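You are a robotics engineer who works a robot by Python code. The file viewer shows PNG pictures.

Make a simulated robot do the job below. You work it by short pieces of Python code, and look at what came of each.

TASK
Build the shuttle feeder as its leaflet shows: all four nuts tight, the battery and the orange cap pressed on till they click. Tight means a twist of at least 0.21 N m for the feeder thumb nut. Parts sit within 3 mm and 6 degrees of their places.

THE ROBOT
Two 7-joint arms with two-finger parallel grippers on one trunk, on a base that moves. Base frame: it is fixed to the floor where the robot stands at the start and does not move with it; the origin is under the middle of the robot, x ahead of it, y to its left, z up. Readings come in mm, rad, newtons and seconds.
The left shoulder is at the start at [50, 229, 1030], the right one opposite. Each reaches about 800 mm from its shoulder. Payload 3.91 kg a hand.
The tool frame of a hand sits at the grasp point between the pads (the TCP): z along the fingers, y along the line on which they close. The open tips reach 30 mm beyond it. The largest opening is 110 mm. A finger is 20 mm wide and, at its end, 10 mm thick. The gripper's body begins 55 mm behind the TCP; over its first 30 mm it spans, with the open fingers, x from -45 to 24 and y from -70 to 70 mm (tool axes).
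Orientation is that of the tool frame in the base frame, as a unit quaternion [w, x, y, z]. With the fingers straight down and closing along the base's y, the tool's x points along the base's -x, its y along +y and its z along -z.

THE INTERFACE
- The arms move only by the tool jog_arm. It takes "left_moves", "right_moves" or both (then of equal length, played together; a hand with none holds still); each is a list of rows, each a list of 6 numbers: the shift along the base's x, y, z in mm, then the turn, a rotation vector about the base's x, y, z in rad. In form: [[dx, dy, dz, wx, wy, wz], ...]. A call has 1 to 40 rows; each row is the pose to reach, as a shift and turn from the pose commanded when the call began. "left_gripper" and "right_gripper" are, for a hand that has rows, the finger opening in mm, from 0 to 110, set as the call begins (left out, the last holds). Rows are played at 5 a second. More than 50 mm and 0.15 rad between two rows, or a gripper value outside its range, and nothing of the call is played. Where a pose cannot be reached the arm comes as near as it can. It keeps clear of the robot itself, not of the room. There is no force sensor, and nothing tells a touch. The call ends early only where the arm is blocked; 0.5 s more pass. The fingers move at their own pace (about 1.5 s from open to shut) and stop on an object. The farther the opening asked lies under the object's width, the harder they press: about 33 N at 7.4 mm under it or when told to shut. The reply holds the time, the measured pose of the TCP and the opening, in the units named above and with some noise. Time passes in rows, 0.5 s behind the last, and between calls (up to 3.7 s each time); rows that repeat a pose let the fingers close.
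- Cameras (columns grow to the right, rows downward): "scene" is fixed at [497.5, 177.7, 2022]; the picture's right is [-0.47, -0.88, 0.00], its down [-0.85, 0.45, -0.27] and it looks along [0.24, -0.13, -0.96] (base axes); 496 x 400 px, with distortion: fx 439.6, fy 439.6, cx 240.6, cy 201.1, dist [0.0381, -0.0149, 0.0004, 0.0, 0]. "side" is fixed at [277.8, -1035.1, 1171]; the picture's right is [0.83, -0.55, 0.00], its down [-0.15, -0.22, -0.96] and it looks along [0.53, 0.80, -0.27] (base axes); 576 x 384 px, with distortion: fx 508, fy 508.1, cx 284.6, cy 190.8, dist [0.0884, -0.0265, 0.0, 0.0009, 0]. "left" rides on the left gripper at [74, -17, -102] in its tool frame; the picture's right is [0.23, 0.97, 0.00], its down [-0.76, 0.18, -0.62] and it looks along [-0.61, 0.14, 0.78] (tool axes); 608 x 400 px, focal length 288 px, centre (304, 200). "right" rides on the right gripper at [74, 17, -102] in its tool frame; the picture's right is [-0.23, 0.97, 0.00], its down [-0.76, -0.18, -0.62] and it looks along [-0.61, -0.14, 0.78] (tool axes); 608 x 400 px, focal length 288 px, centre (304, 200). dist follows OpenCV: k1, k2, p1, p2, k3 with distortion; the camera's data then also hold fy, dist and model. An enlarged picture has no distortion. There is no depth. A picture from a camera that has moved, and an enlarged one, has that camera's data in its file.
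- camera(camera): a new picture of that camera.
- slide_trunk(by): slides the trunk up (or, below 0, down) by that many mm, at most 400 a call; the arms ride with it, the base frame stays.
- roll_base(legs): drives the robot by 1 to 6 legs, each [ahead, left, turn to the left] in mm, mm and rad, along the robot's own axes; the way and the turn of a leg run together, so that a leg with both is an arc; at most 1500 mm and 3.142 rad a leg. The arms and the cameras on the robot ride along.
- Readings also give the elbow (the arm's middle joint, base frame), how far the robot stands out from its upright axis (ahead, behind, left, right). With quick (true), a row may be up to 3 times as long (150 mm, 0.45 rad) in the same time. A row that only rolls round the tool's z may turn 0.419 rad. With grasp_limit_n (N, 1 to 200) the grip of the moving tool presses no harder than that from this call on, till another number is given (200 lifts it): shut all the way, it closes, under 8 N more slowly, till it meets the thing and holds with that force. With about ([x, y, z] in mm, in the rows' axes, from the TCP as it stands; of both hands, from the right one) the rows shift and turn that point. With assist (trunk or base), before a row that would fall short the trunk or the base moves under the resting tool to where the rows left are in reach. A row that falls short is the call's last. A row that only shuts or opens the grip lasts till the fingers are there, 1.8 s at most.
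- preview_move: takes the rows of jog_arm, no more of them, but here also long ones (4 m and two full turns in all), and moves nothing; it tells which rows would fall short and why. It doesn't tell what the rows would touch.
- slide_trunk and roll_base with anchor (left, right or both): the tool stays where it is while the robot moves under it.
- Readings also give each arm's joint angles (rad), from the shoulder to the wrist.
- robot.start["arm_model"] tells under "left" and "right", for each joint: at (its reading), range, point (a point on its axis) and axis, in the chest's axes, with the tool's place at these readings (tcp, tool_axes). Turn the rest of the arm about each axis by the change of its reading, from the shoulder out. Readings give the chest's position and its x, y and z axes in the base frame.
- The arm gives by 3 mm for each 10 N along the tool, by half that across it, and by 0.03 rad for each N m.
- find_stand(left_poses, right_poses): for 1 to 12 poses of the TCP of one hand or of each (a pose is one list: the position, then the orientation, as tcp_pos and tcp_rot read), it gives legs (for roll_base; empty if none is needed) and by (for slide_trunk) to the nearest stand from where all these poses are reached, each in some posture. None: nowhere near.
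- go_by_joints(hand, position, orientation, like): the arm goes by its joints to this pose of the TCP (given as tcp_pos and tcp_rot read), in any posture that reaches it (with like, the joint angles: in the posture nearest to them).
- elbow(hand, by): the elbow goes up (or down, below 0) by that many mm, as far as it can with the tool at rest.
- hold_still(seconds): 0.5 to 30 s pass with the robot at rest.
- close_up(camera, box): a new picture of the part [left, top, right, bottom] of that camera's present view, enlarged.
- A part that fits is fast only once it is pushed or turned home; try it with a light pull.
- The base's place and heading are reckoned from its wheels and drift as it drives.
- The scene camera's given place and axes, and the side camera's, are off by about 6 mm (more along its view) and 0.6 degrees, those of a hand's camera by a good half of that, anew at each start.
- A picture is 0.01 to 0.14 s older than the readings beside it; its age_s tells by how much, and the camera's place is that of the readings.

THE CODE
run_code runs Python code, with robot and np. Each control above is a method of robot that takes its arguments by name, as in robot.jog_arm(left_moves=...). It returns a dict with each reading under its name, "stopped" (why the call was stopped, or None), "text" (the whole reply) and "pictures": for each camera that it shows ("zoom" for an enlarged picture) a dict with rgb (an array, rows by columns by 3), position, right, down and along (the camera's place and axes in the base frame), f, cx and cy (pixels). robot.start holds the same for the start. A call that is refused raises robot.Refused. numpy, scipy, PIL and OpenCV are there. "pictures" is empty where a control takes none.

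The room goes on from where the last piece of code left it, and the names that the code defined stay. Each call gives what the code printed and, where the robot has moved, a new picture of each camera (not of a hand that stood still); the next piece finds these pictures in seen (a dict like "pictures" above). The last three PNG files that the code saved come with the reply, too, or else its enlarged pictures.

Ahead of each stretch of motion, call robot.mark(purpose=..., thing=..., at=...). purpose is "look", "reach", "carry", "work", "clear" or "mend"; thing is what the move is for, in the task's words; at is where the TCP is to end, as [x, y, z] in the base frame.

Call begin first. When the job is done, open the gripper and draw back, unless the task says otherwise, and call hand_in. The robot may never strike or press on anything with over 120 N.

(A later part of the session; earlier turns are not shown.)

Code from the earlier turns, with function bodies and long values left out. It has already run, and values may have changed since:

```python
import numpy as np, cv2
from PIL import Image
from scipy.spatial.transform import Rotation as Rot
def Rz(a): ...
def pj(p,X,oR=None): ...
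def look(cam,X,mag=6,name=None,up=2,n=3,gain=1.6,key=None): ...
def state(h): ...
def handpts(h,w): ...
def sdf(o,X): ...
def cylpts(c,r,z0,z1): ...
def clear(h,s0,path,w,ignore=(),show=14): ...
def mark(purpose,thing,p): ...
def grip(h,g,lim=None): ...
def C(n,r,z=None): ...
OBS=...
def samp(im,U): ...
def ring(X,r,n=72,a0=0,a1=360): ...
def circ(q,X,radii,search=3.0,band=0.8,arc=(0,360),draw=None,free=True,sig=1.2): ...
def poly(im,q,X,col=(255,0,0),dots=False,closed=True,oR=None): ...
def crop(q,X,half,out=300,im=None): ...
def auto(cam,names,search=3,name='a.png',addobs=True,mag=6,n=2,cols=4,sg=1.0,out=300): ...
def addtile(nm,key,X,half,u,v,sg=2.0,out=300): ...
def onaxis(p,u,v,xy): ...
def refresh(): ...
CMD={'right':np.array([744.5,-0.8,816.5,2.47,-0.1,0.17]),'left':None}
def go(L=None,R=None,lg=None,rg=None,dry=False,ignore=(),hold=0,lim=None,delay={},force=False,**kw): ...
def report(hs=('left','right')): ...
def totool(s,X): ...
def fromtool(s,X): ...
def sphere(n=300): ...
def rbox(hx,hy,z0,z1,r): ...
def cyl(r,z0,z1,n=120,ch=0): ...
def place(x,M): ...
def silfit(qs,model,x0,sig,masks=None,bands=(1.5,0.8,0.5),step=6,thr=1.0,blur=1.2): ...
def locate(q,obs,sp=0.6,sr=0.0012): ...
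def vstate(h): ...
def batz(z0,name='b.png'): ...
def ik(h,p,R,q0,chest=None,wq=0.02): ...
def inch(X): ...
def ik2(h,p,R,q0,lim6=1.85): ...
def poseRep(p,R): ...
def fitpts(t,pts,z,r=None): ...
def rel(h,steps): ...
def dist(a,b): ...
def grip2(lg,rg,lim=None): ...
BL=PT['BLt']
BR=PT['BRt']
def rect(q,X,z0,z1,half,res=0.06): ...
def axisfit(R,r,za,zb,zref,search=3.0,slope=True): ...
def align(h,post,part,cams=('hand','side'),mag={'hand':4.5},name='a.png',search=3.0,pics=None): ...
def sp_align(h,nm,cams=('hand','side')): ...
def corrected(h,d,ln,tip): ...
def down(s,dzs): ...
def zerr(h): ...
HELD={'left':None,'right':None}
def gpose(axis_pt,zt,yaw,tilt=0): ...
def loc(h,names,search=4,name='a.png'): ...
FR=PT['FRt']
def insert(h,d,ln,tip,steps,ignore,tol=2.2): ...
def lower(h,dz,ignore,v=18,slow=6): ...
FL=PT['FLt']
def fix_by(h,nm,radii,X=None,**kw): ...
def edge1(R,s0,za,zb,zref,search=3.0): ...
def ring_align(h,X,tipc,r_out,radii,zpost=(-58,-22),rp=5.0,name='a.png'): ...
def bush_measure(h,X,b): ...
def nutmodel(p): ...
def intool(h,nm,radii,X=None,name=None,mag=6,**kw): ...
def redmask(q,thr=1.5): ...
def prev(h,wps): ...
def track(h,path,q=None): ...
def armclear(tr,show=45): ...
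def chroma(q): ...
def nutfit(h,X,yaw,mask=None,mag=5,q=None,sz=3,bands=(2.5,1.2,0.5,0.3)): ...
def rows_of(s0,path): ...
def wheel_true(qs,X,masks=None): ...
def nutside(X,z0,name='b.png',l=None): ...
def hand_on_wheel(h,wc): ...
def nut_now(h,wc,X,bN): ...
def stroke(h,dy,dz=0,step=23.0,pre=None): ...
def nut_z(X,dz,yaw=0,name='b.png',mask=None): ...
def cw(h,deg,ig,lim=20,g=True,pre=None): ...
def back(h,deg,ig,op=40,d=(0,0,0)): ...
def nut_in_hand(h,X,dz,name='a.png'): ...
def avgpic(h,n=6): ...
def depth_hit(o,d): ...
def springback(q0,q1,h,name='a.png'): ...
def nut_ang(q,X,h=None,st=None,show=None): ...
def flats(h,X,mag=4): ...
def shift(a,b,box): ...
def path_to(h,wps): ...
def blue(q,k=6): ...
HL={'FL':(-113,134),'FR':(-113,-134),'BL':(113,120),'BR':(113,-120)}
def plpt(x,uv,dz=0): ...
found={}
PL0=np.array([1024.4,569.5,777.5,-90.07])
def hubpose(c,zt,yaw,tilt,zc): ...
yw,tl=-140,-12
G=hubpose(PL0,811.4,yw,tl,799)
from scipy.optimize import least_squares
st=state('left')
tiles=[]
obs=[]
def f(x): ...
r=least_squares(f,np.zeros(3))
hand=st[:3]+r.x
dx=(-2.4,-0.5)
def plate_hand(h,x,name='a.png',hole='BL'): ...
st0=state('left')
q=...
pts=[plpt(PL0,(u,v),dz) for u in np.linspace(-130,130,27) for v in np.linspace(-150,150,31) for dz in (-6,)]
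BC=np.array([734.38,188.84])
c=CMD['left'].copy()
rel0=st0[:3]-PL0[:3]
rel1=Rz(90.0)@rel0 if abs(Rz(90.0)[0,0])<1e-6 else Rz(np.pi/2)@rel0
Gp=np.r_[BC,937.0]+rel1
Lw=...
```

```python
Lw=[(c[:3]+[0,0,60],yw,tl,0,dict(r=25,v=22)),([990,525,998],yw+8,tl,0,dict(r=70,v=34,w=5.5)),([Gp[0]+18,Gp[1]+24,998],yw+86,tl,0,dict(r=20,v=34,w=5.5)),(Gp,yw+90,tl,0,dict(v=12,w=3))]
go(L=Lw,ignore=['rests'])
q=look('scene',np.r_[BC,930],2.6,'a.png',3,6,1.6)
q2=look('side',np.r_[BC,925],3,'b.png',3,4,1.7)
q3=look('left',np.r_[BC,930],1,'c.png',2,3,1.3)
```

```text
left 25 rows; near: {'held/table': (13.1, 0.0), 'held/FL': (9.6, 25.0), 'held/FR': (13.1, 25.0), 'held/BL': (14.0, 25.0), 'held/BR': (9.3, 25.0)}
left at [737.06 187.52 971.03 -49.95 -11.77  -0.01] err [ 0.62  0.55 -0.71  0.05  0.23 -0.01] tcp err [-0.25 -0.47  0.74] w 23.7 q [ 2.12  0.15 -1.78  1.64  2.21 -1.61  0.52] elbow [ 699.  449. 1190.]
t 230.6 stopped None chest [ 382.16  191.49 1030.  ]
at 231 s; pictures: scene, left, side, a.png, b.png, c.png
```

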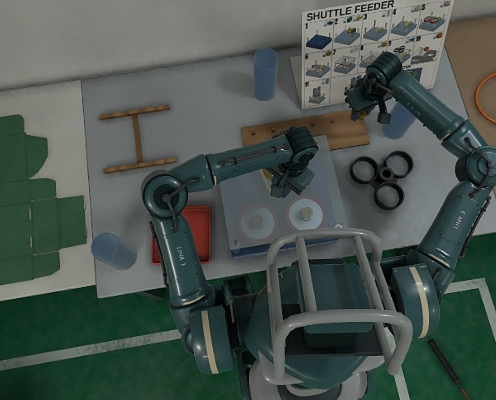

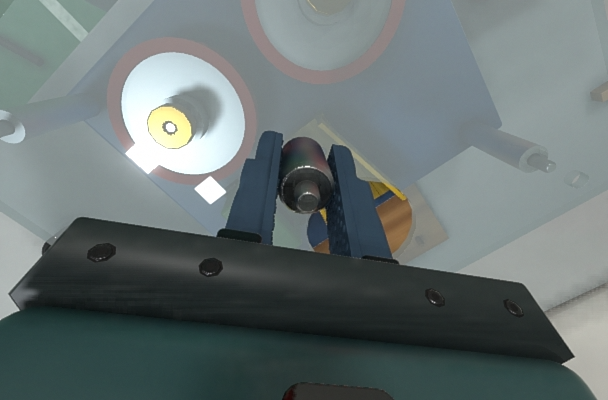

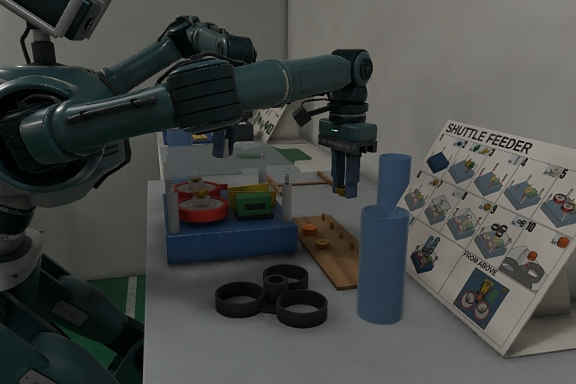

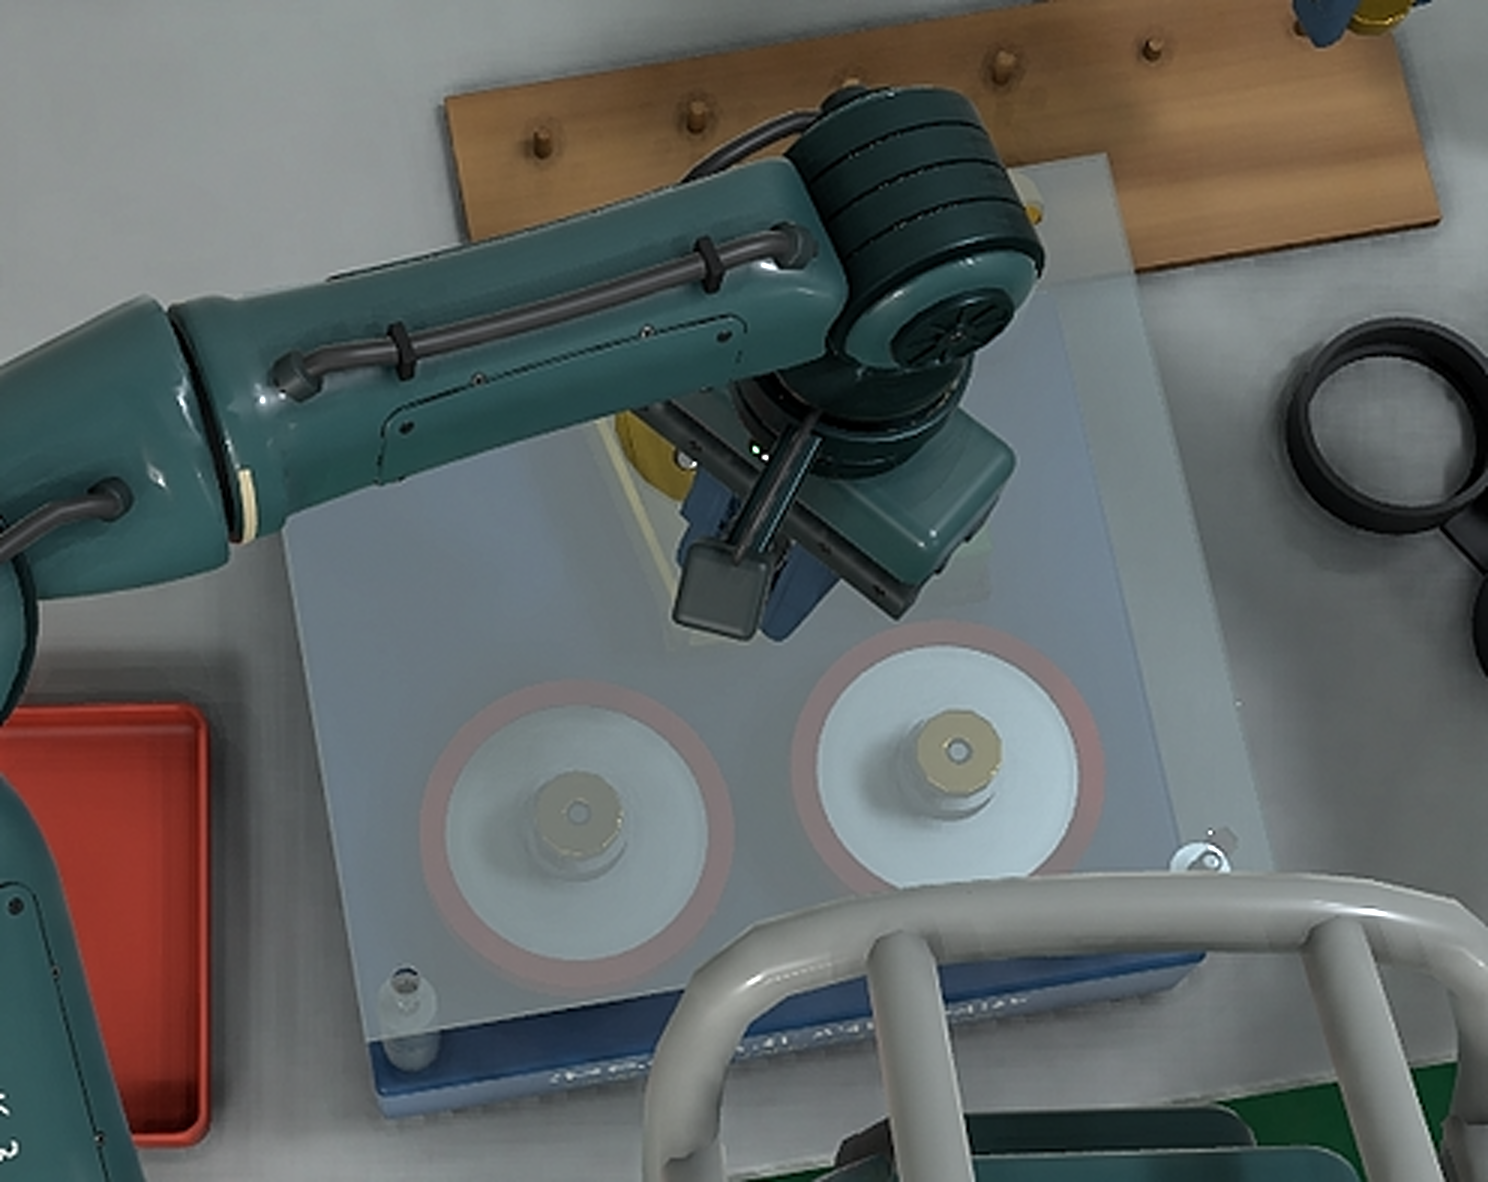

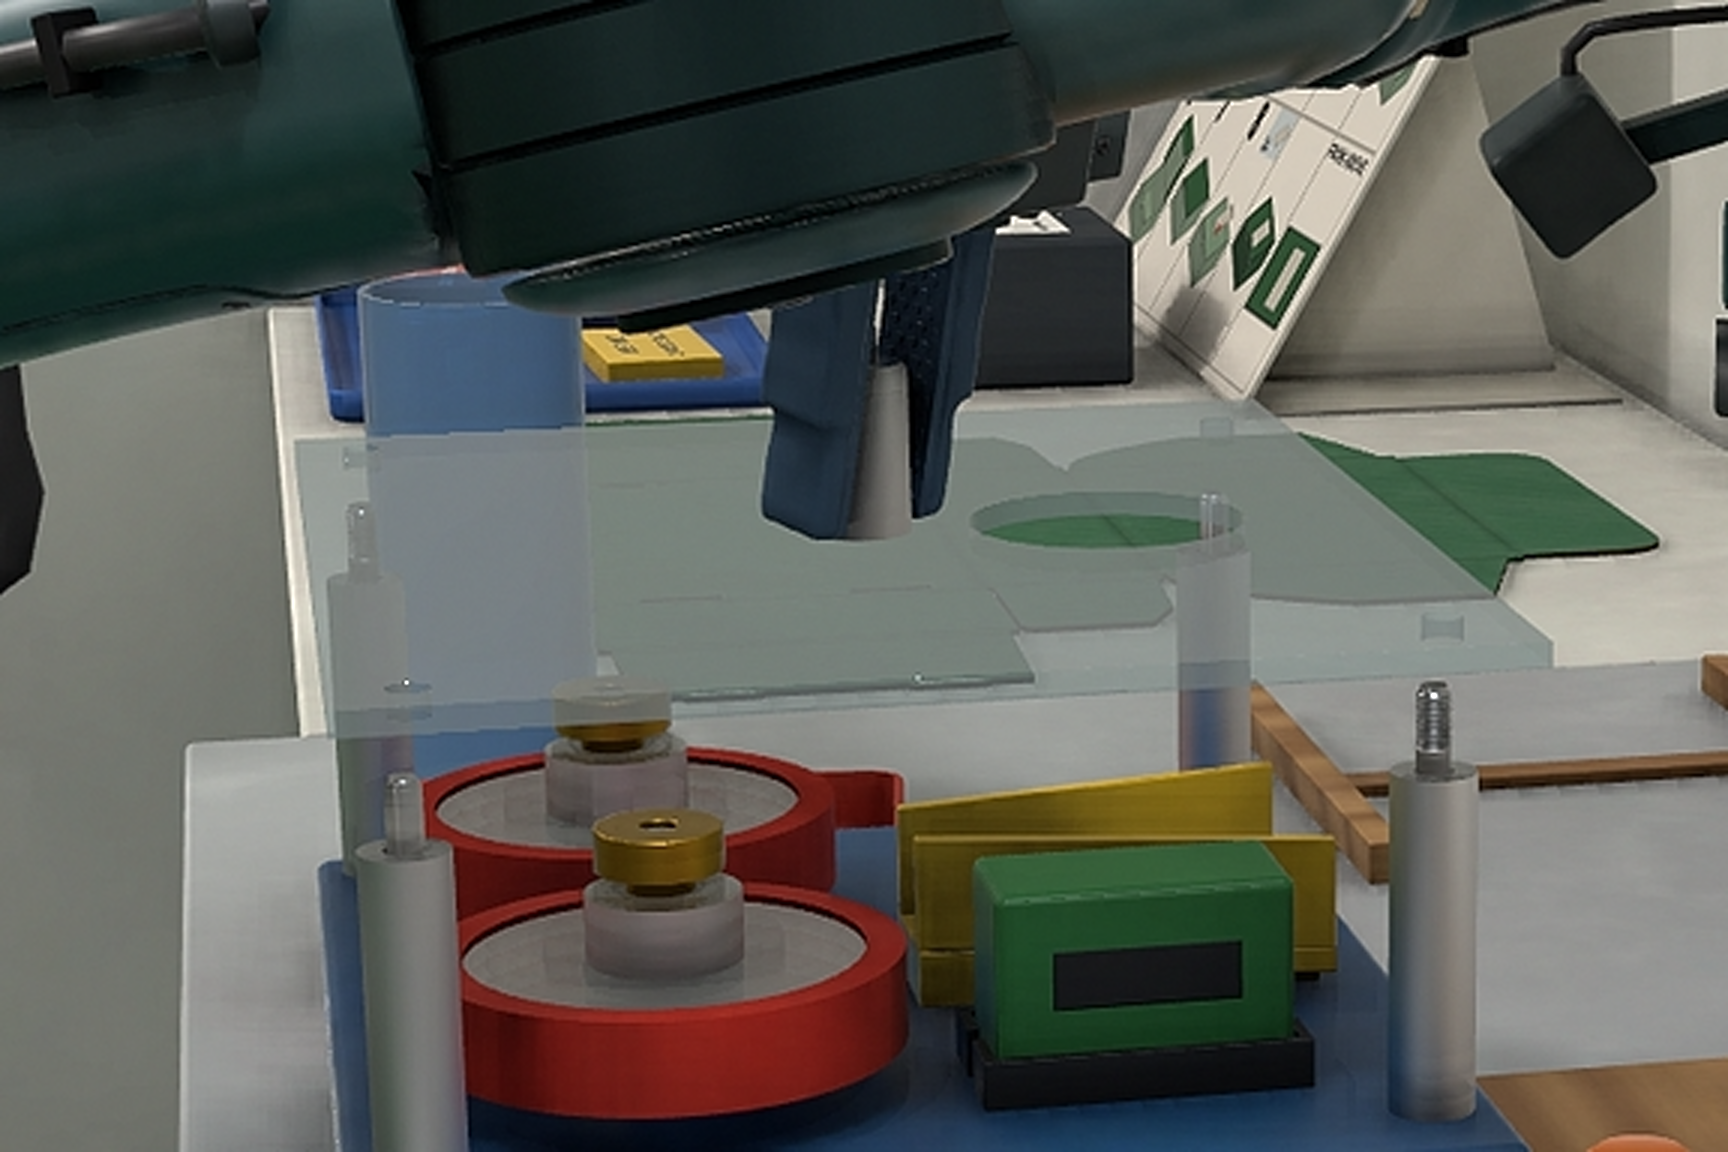

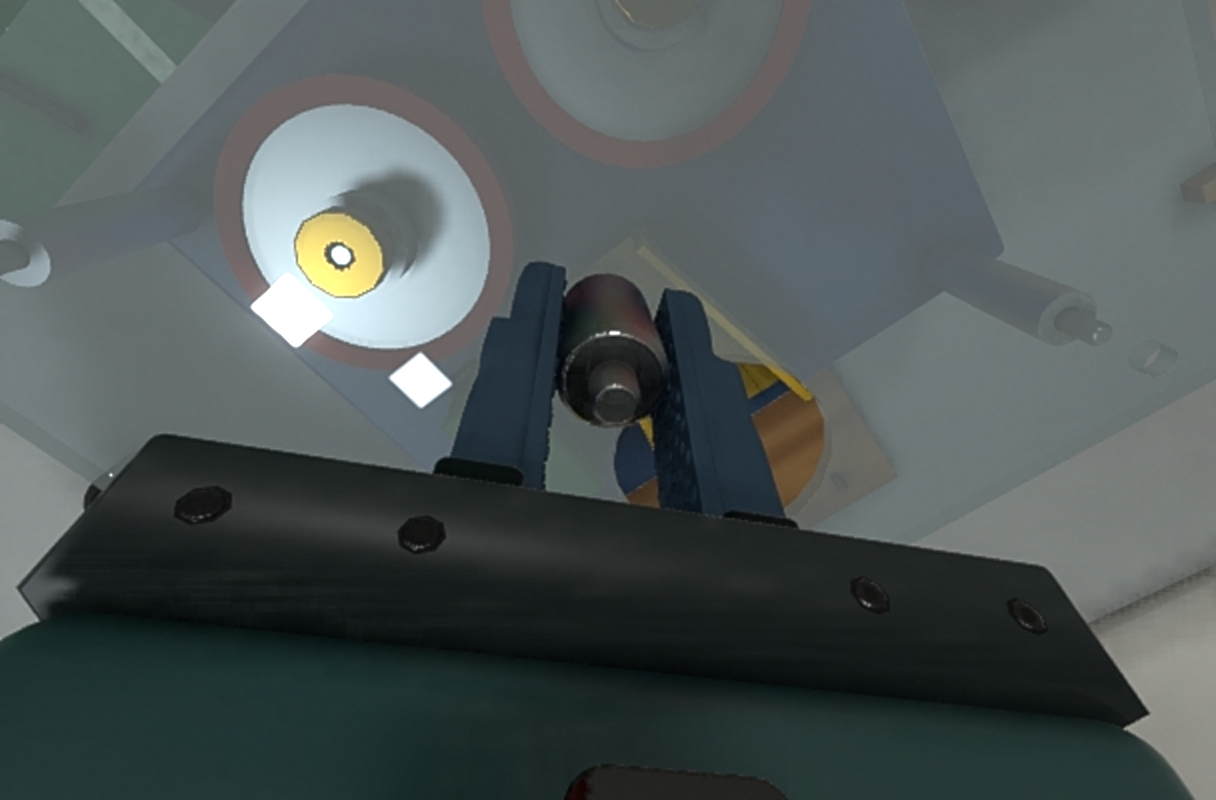

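```python
def plR(x):
    return Rot.from_euler('ZYX',[x[3],x[4],x[5]],degrees=True).as_matrix()
def plP(x,P): return np.atleast_2d(P)@plR(x).T+x[:3]
def hole_ring(k,dz,r=4.8,n=36):
    a=np.linspace(0,2*np.pi,n,endpoint=False); return np.c_[HL[k][0]+r*np.cos(a),HL[k][1]+r*np.sin(a),np.full(n,dz)]
POST={'FL':FL,'FR':FR,'BL':BL,'BR':BR}
def plate_pics(x,which=(('scene','FL'),('scene','FR'),('scene','BR'),('left','BL'),('side','FL'),('side','FR'),('side','BL'),('side','BR'))):
    return [(cam,k,look(cam,plP(x,[*HL[k],-8])[0],6,None,2,8,1.5)) for cam,k in which]
def stretch(im):
    lo,hi=np.percentile(im,(1,97)); return np.clip((im.astype(float)-lo)/(hi-lo)*230+10,0,255).astype(np.uint8)
def plate_show(x,qs,name='a.png',half=22,out=480):
    ts=[]
    for cam,k,q in qs:
        t=crop(q,plP(x,[*HL[k],-6])[0],half,out); t['rgb']=stretch(t['rgb'])
        poly(t['rgb'],t,plP(x,hole_ring(k,0,n=20)),(255,0,0),dots=True); poly(t['rgb'],t,plP(x,hole_ring(k,-6,n=20)),(0,255,0),dots=True)
        poly(t['rgb'],t,ring(POST[k],2.95,12),(255,255,0),dots=True)
        su,sv=np.sign(HL[k]); 
        for dz,col in ((0,(255,0,0)),(-6,(0,255,0))):
            poly(t['rgb'],t,plP(x,[(su*130,sv*(150-i),dz) for i in range(0,40,3)]+[(su*(130-i),sv*150,dz) for i in range(0,40,3)]),col,dots=True)
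        ts.append(t['rgb'])
    while len(ts)%4: ts.append(ts[0]*0)
    Image.fromarray(np.vstack([np.hstack(ts[i:i+4]) for i in range(0,len(ts),4)])).save(name)
xp=np.array([*BC,936.5,-0.06,0,0]); qsP=plate_pics(xp); plate_show(xp,qsP)
```

```text
at 231 s; pictures: a.png
```

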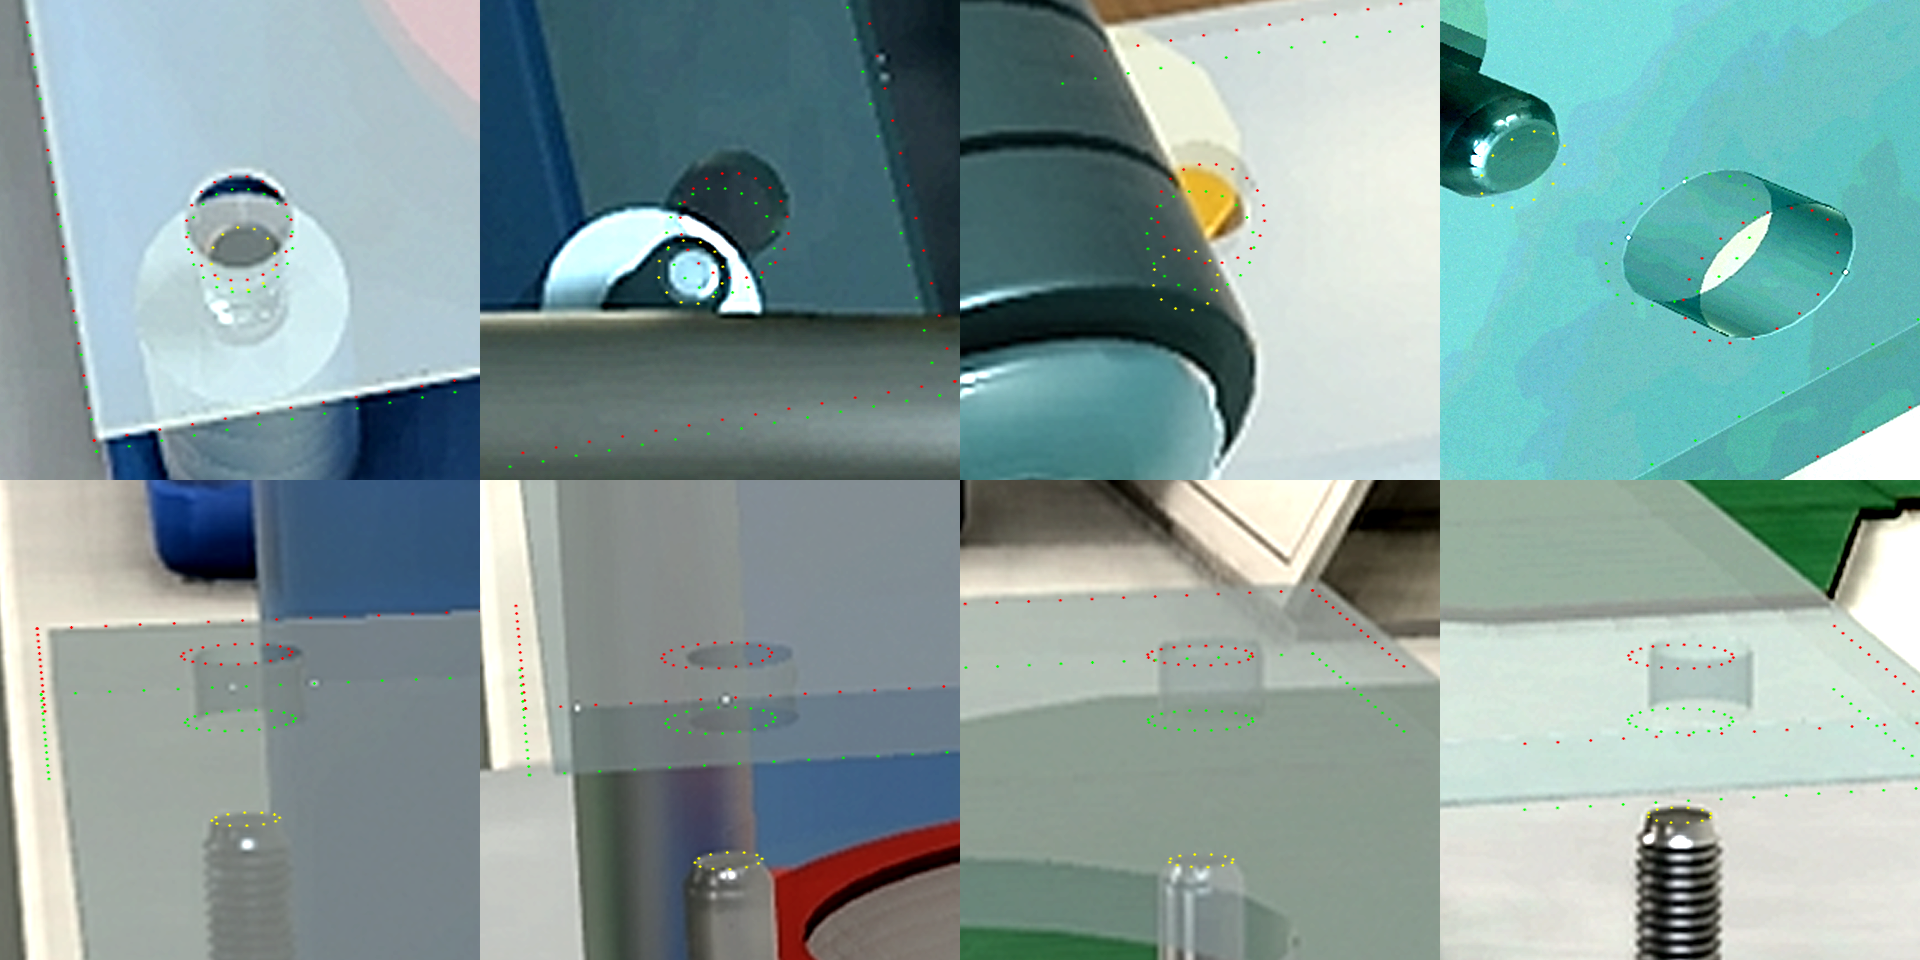

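```python
def plate_solve(x,qs,offs,half=22,out=480):
    T=[]
    for (cam,k,q),o in zip(qs,offs):
        if o is None: continue
        t=crop(q,plP(x,[*HL[k],-6])[0],half,out); T.append((t,k,pj(t,plP(x,[*HL[k],0]))[0]+np.array(o)))
    f=lambda y: np.concatenate([(pj(t,plP(y,[*HL[k],0]))[0]-uv)/(out/2/half) for t,k,uv in T])
    r=least_squares(f,x); print('plate',r.x-np.r_[BC,0,-0.06,0,0],'res',r.fun.round(2)); return r.x
xp1=plate_solve(xp,qsP,[(2,-8),(3,-23),(-11,-23),None,(10,0),(23.5,-1),(11,-6),(19.5,-7)])
plate_show(xp1,qsP,half=14)
for k in HL: print(k,plP(xp1,[*HL[k],-6])[0]-POST[k])
q=qsP[3][2]; c1=circ(q,BL,[2.95],3.0)[0]; c2=circ(q,plP(xp1,[*HL['BL'],0])[0],[4.8],3.0)[0]; print('hand camera: hole minus post',c2-c1)
```

```text
plate [  1.46   0.03 936.76   0.26  -0.09  -0.02] res [ 0.16 -0.2  -0.24 -0.06  0.11  0.12  0.    0.02  0.03 -0.03 -0.22  0.02  0.03 -0.05]
FL [ 0.9  -0.48  8.98]
FR [ 2.05 -0.49 13.12]
BL [ 0.93  0.53 13.42]
BR [2.03 0.55 9.41]
hand camera: hole minus post [ 1.46  0.74 19.42]
at 231 s; pictures: a.png
```

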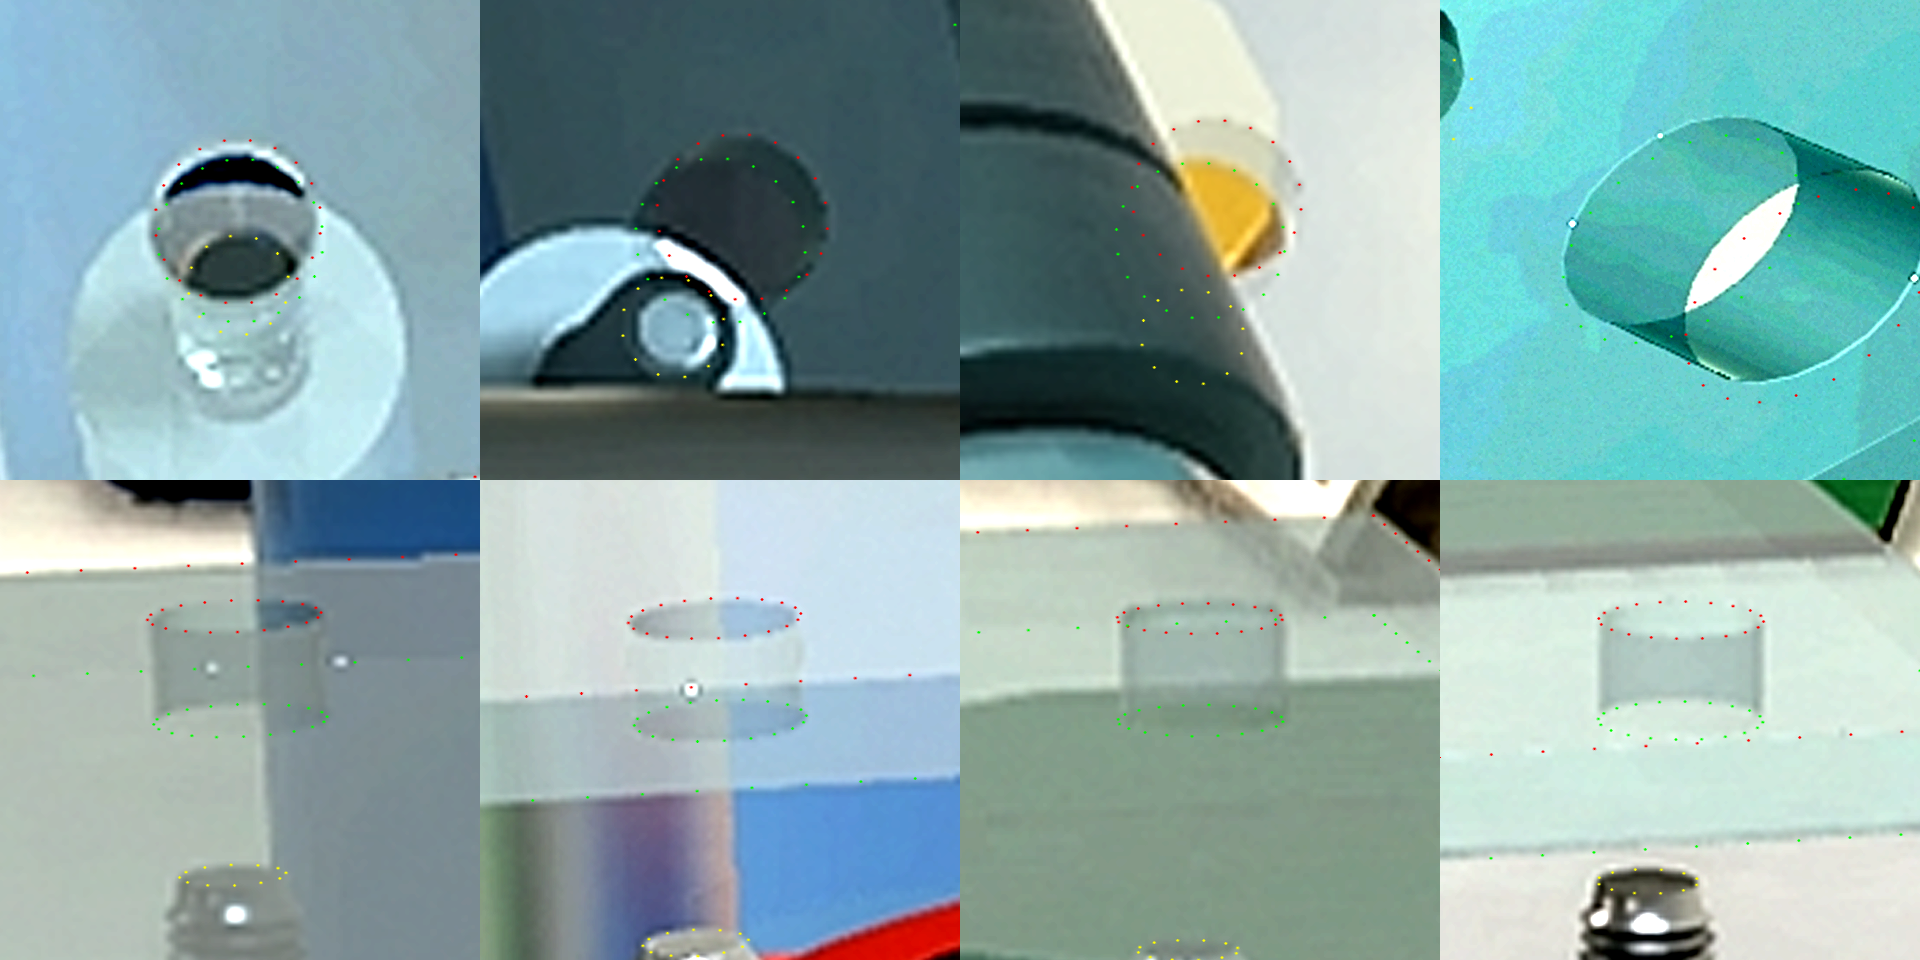

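```python
IGP=['FL','FR','BL','BR','FLs','FRs','BLs','BRs']
mark('carry','clear plate onto the posts',CMD['left'][:3]-[1.5,0,29.3])
go(L=rel('left',[(-1.0,0,-2,-0.17),(-1.5,-0.03,-5,-0.27),(-1.5,-0.03,-7,-0.27)]),ignore=IGP)
xp2=np.array([*BC,929.76,-0.06,-0.09,-0.02]); qsP=plate_pics(xp2); plate_show(xp2,qsP,half=14)
q=qsP[3][2]; c1=circ(q,BL,[2.95],3.0)[0]; c2=circ(q,plP(xp2,[*HL['BL'],0])[0],[4.8],3.0)[0]; print('hand camera: hole minus post',c2-c1)
```

```text
left 3 rows; near: {}
left at [734.8  186.71 965.07 -49.95 -11.84   0.02] err [-0.13 -0.23  0.33  0.32  0.16  0.02] tcp err [-0.27  0.31  1.44] w 23.7 q [ 2.11  0.15 -1.78  1.66  2.2  -1.6   0.53] elbow [ 701.  447. 1189.]
t 231.8 stopped None chest [ 382.19  191.4  1030.  ]
hand camera: hole minus post [ 0.46  0.39 12.41]
at 232 s; pictures: scene, left, side, a.png
```

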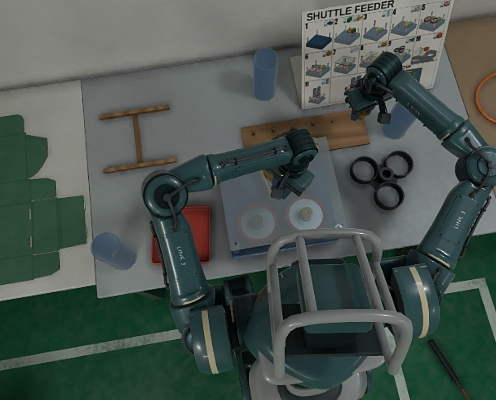

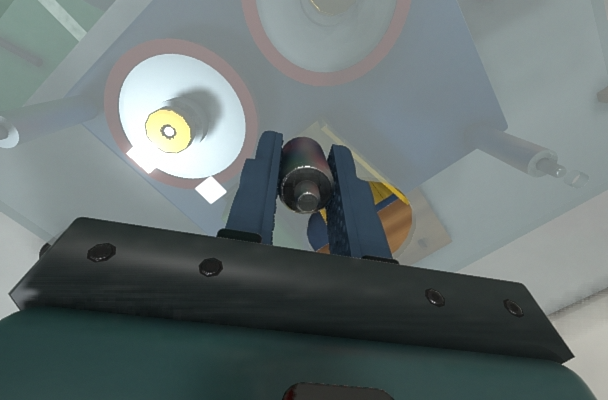

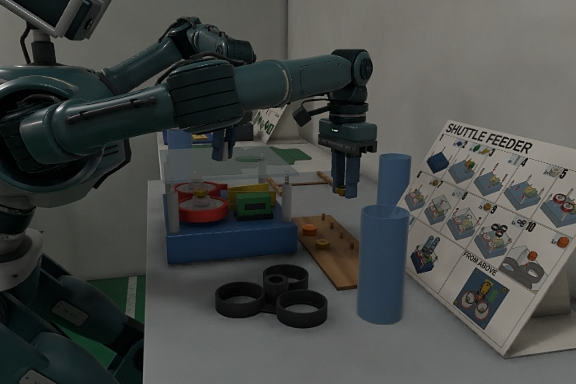

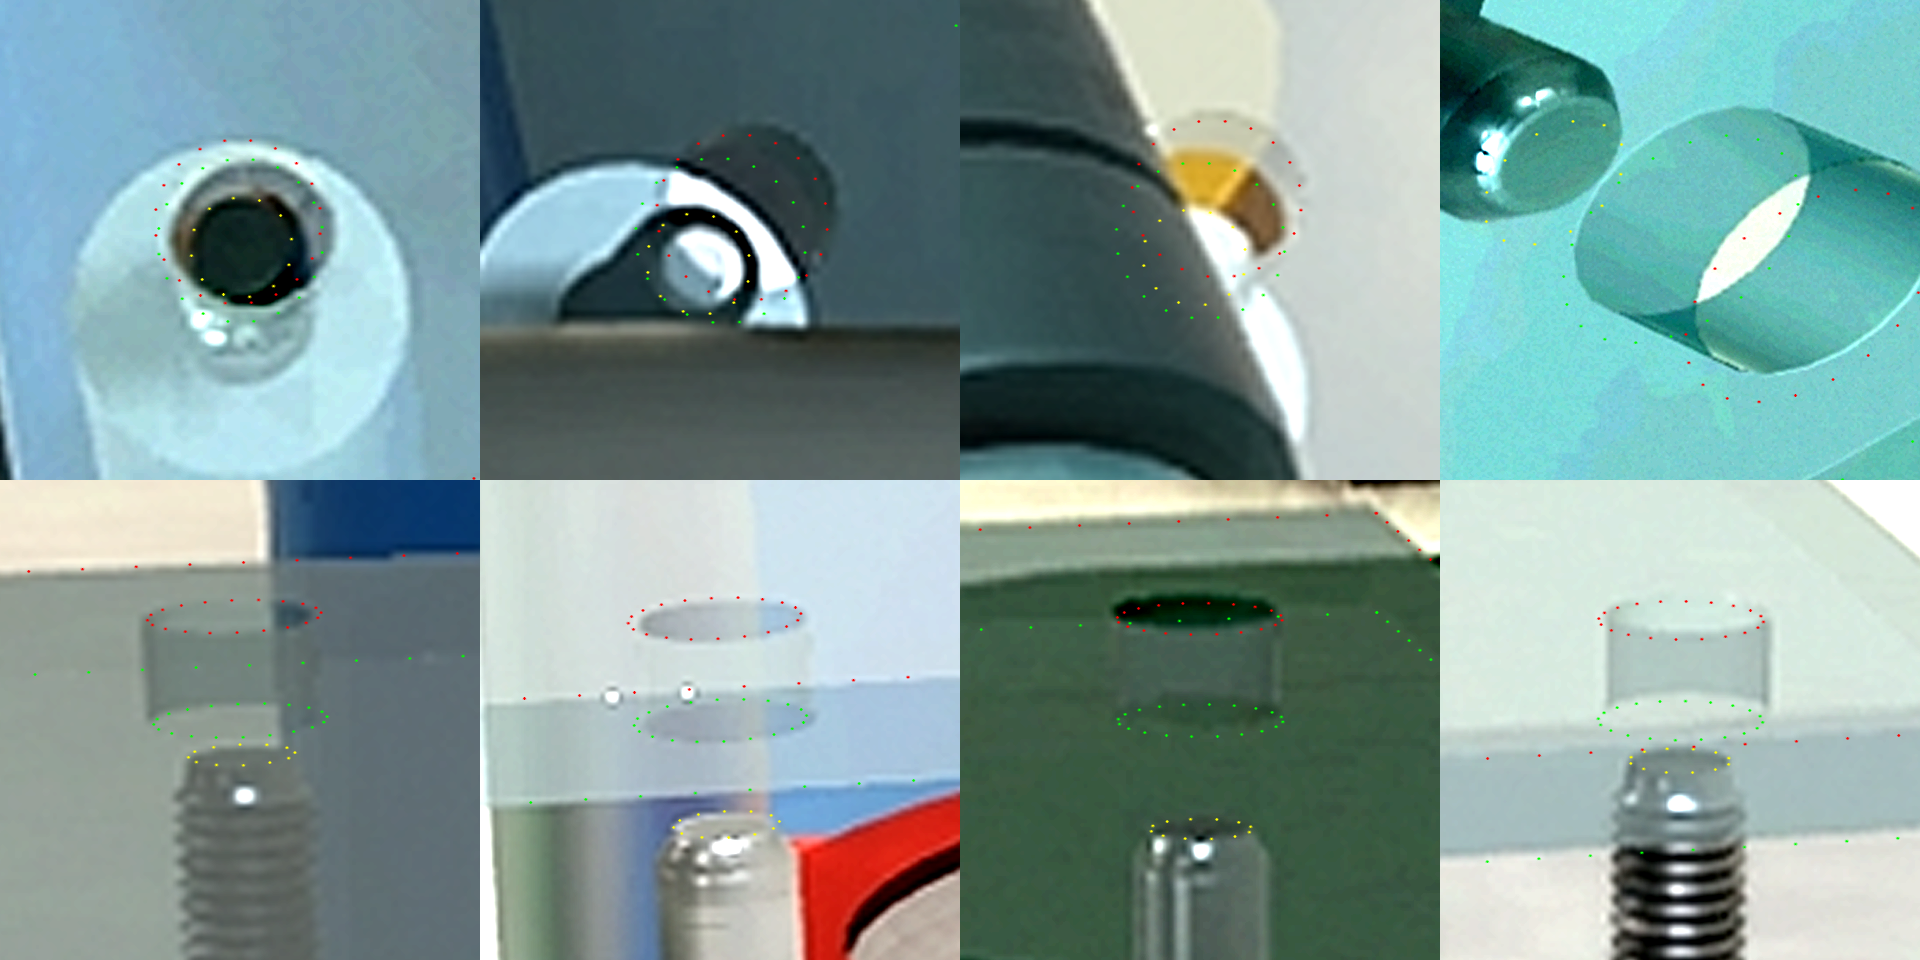

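```python
xp3=plate_solve(xp2,qsP,[(12,4),(8,-10),(0,-7),None,(-6,1),(8,0),(-4,-7),(7,-4)],half=14)
d=xp3-np.r_[BC,0,-0.06,0,0]; e0=zerr('left')
go(L=rel('left',[(-d[0],-d[1]+0.05,-0.6,-d[3]-0.03),(-d[0],-d[1]+0.05,-2.2,-d[3]-0.03),(-d[0],-d[1]+0.05,-5.2,-d[3]-0.03)]),ignore=IGP); print('held up',zerr('left')-e0)
xp4=np.array([*BC,xp3[2]-5.2,-0.06,xp3[4],xp3[5]]); qsP=plate_pics(xp4); plate_show(xp4,qsP,half=14)
```

```text
plate [  0.05  -0.31 929.96   0.16  -0.14  -0.  ] res [-0.03 -0.05  0.07  0.05 -0.04 -0.06  0.03 -0.06 -0.    0.07 -0.04  0.08 -0.04 -0.06]
left 3 rows; near: {}
left at [736.3  186.05 959.63 -50.39 -11.8    0.08] err [ 1.42 -1.25  0.09  0.07  0.2   0.08] tcp err [ 0.33 -1.34  0.34] w 23.7 q [ 2.1   0.15 -1.79  1.66  2.19 -1.59  0.53] elbow [ 702.  450. 1183.]
t 232.6 stopped None chest [ 382.16  191.49 1030.  ]
held up -0.6725454684963097
at 233 s; pictures: scene, left, side, a.png
```

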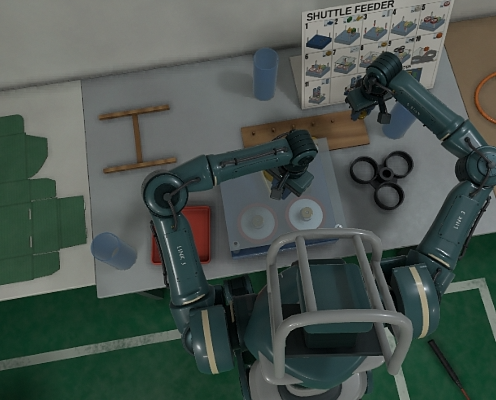

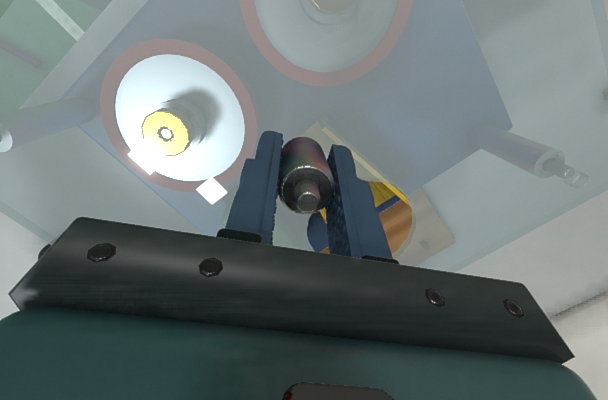

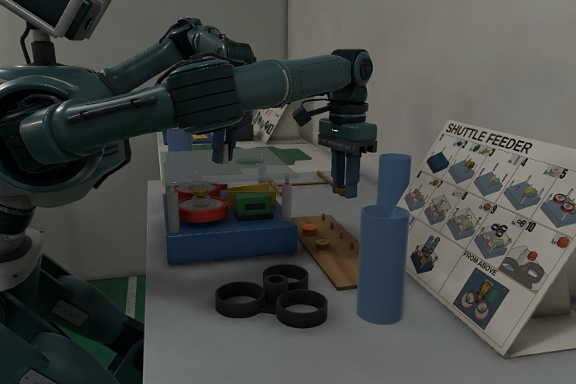

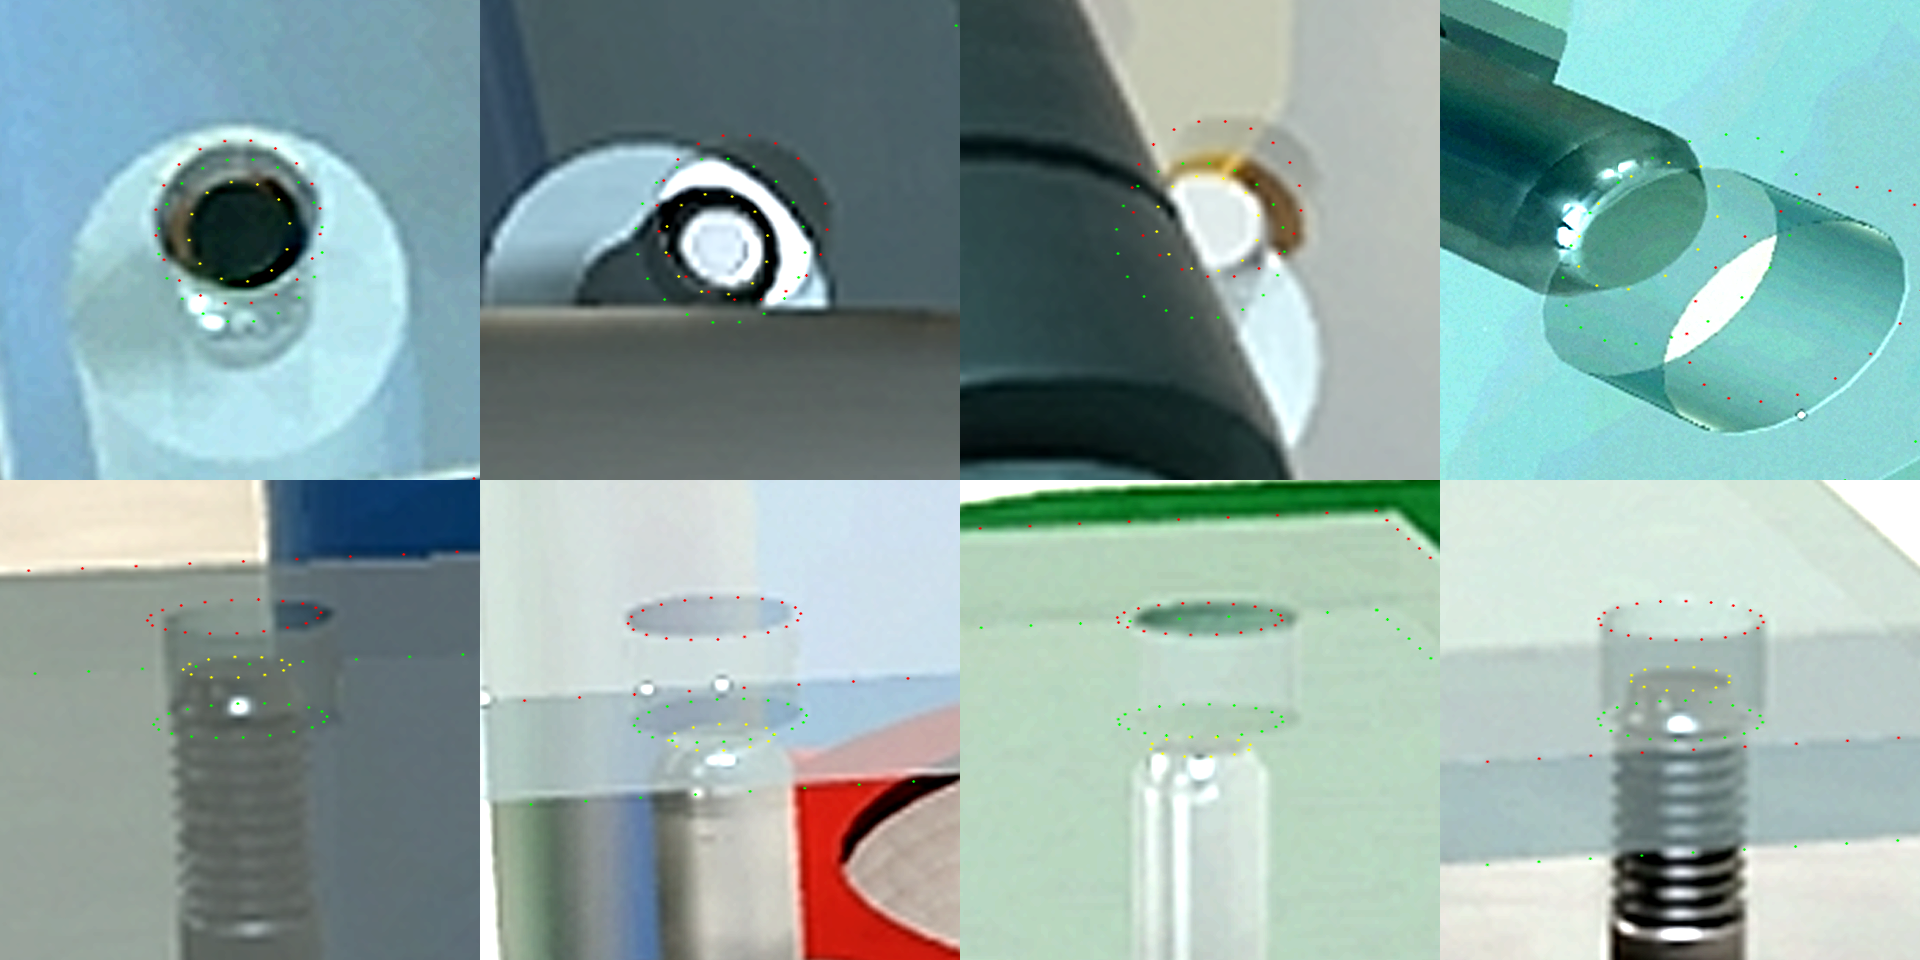

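```python
xp5=plate_solve(xp4,qsP,[(0,-6),(2,3),(20,-4),None,(15,-1),(-2,-2),(15,0),(3,-1)],half=14)
d=xp5-np.r_[BC,0,-0.06,0,0]; s=(-d[0],-d[1]); w=-d[3]*0.85
go(L=rel('left',[(*s,-0.1,w),(*s,-1.0,w),(*s,-4.2,w)]),ignore=IGP); print('held up',zerr('left')-e0)
xp6=np.array([*BC,xp5[2]-4.2,-0.06,xp5[4],xp5[5]]); qsP=plate_pics(xp6); plate_show(xp6,qsP,half=14)
```

```text
plate [  0.26  -0.53 924.92  -0.19  -0.19  -0.04] res [ 0.03 -0.37  0.11 -0.04 -0.17  0.09 -0.12  0.09 -0.08  0.02 -0.04 -0.02 -0.08 -0.04]
left 3 rows; near: {}
left at [735.21 187.41 954.56 -50.39 -11.82  -0.09] err [ 0.58 -0.43 -0.78 -0.09  0.18 -0.09] tcp err [ 0.99 -0.89  1.04] w 23.7 q [ 2.1   0.15 -1.79  1.67  2.19 -1.58  0.53] elbow [ 701.  448. 1182.]
t 233.5 stopped None chest [ 382.19  191.4  1030.  ]
held up -0.7549832479144243
at 234 s; pictures: scene, left, side, a.png
```

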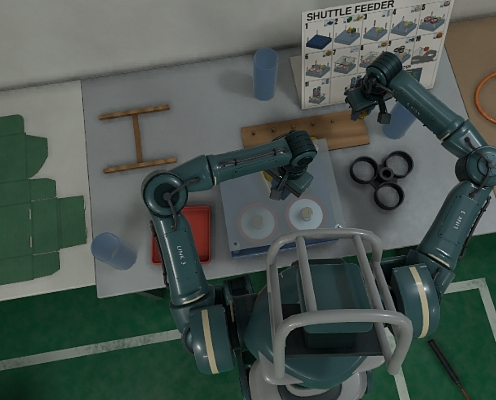

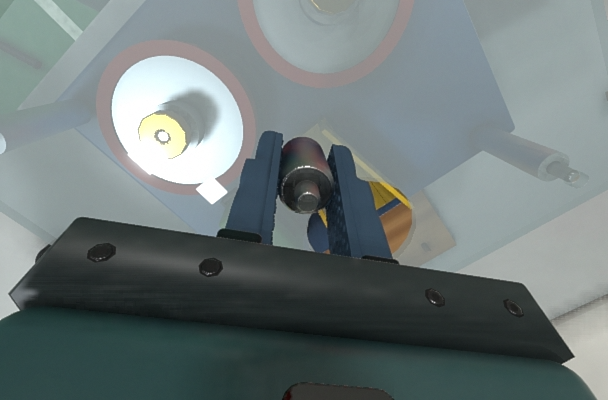

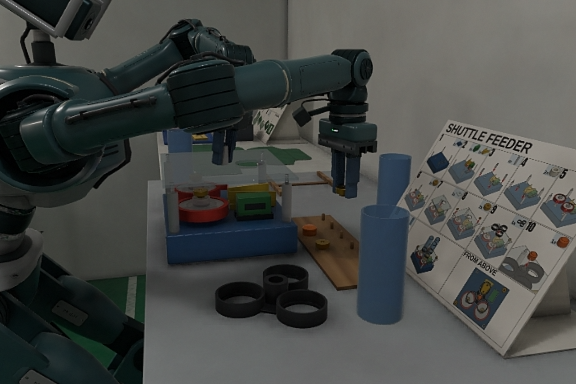

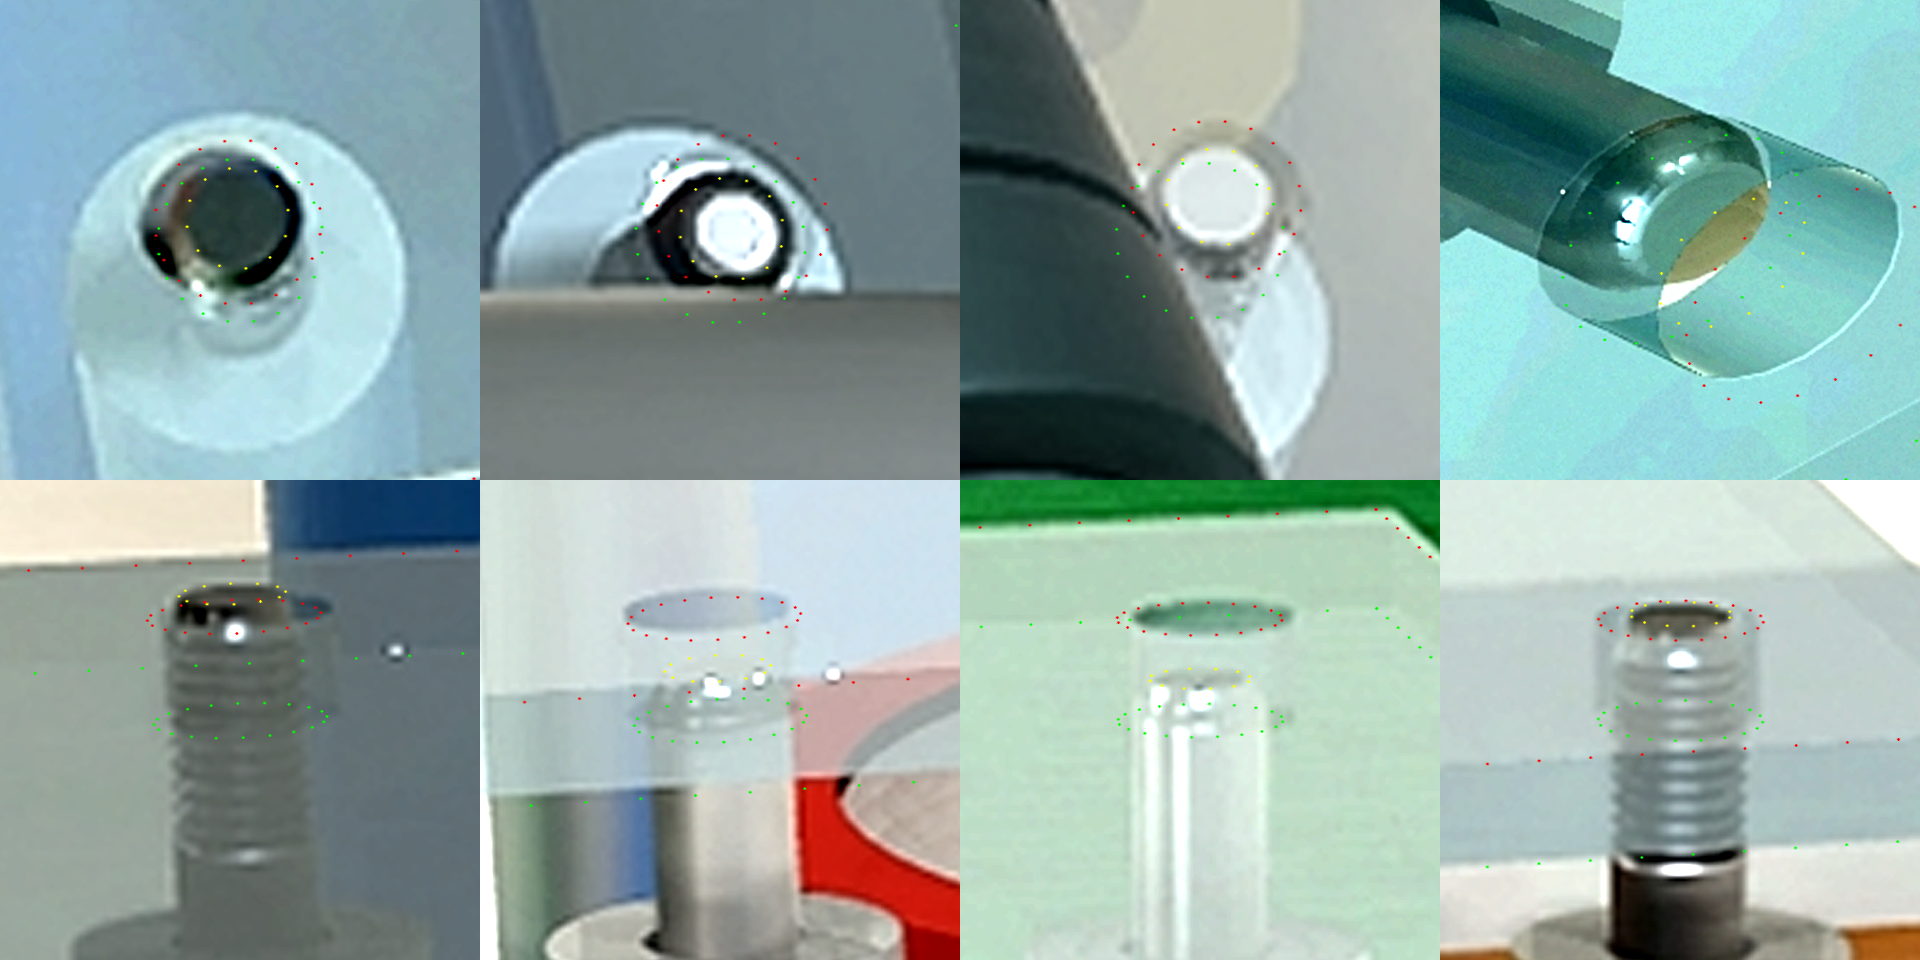

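```python
go(L=rel('left',[(0,-0.1,-3,0.06),(0,-0.1,-7,0.06),(0,-0.1,-11,0.06),(0,-0.1,-13.8,0.06)]),ignore=IGP); print('held up',zerr('left')-e0)
xp7=np.array([*BC,907.5,-0.06,0,0]); qsP=plate_pics(xp7); plate_show(xp7,qsP,half=14)
```

```text
left 4 rows; near: {}
left at [735.02 187.13 942.94 -50.32 -11.85  -0.08] err [ 0.4  -0.6   1.4  -0.09  0.15 -0.08] tcp err [0.93 0.04 0.14] w 23.7 q [ 2.09  0.15 -1.81  1.68  2.18 -1.55  0.53] elbow [ 704.  448. 1178.]
t 234.7 stopped None chest [ 382.54  190.99 1028.2 ]
held up -0.11779156003547087
at 235 s; pictures: scene, left, side, a.png
```

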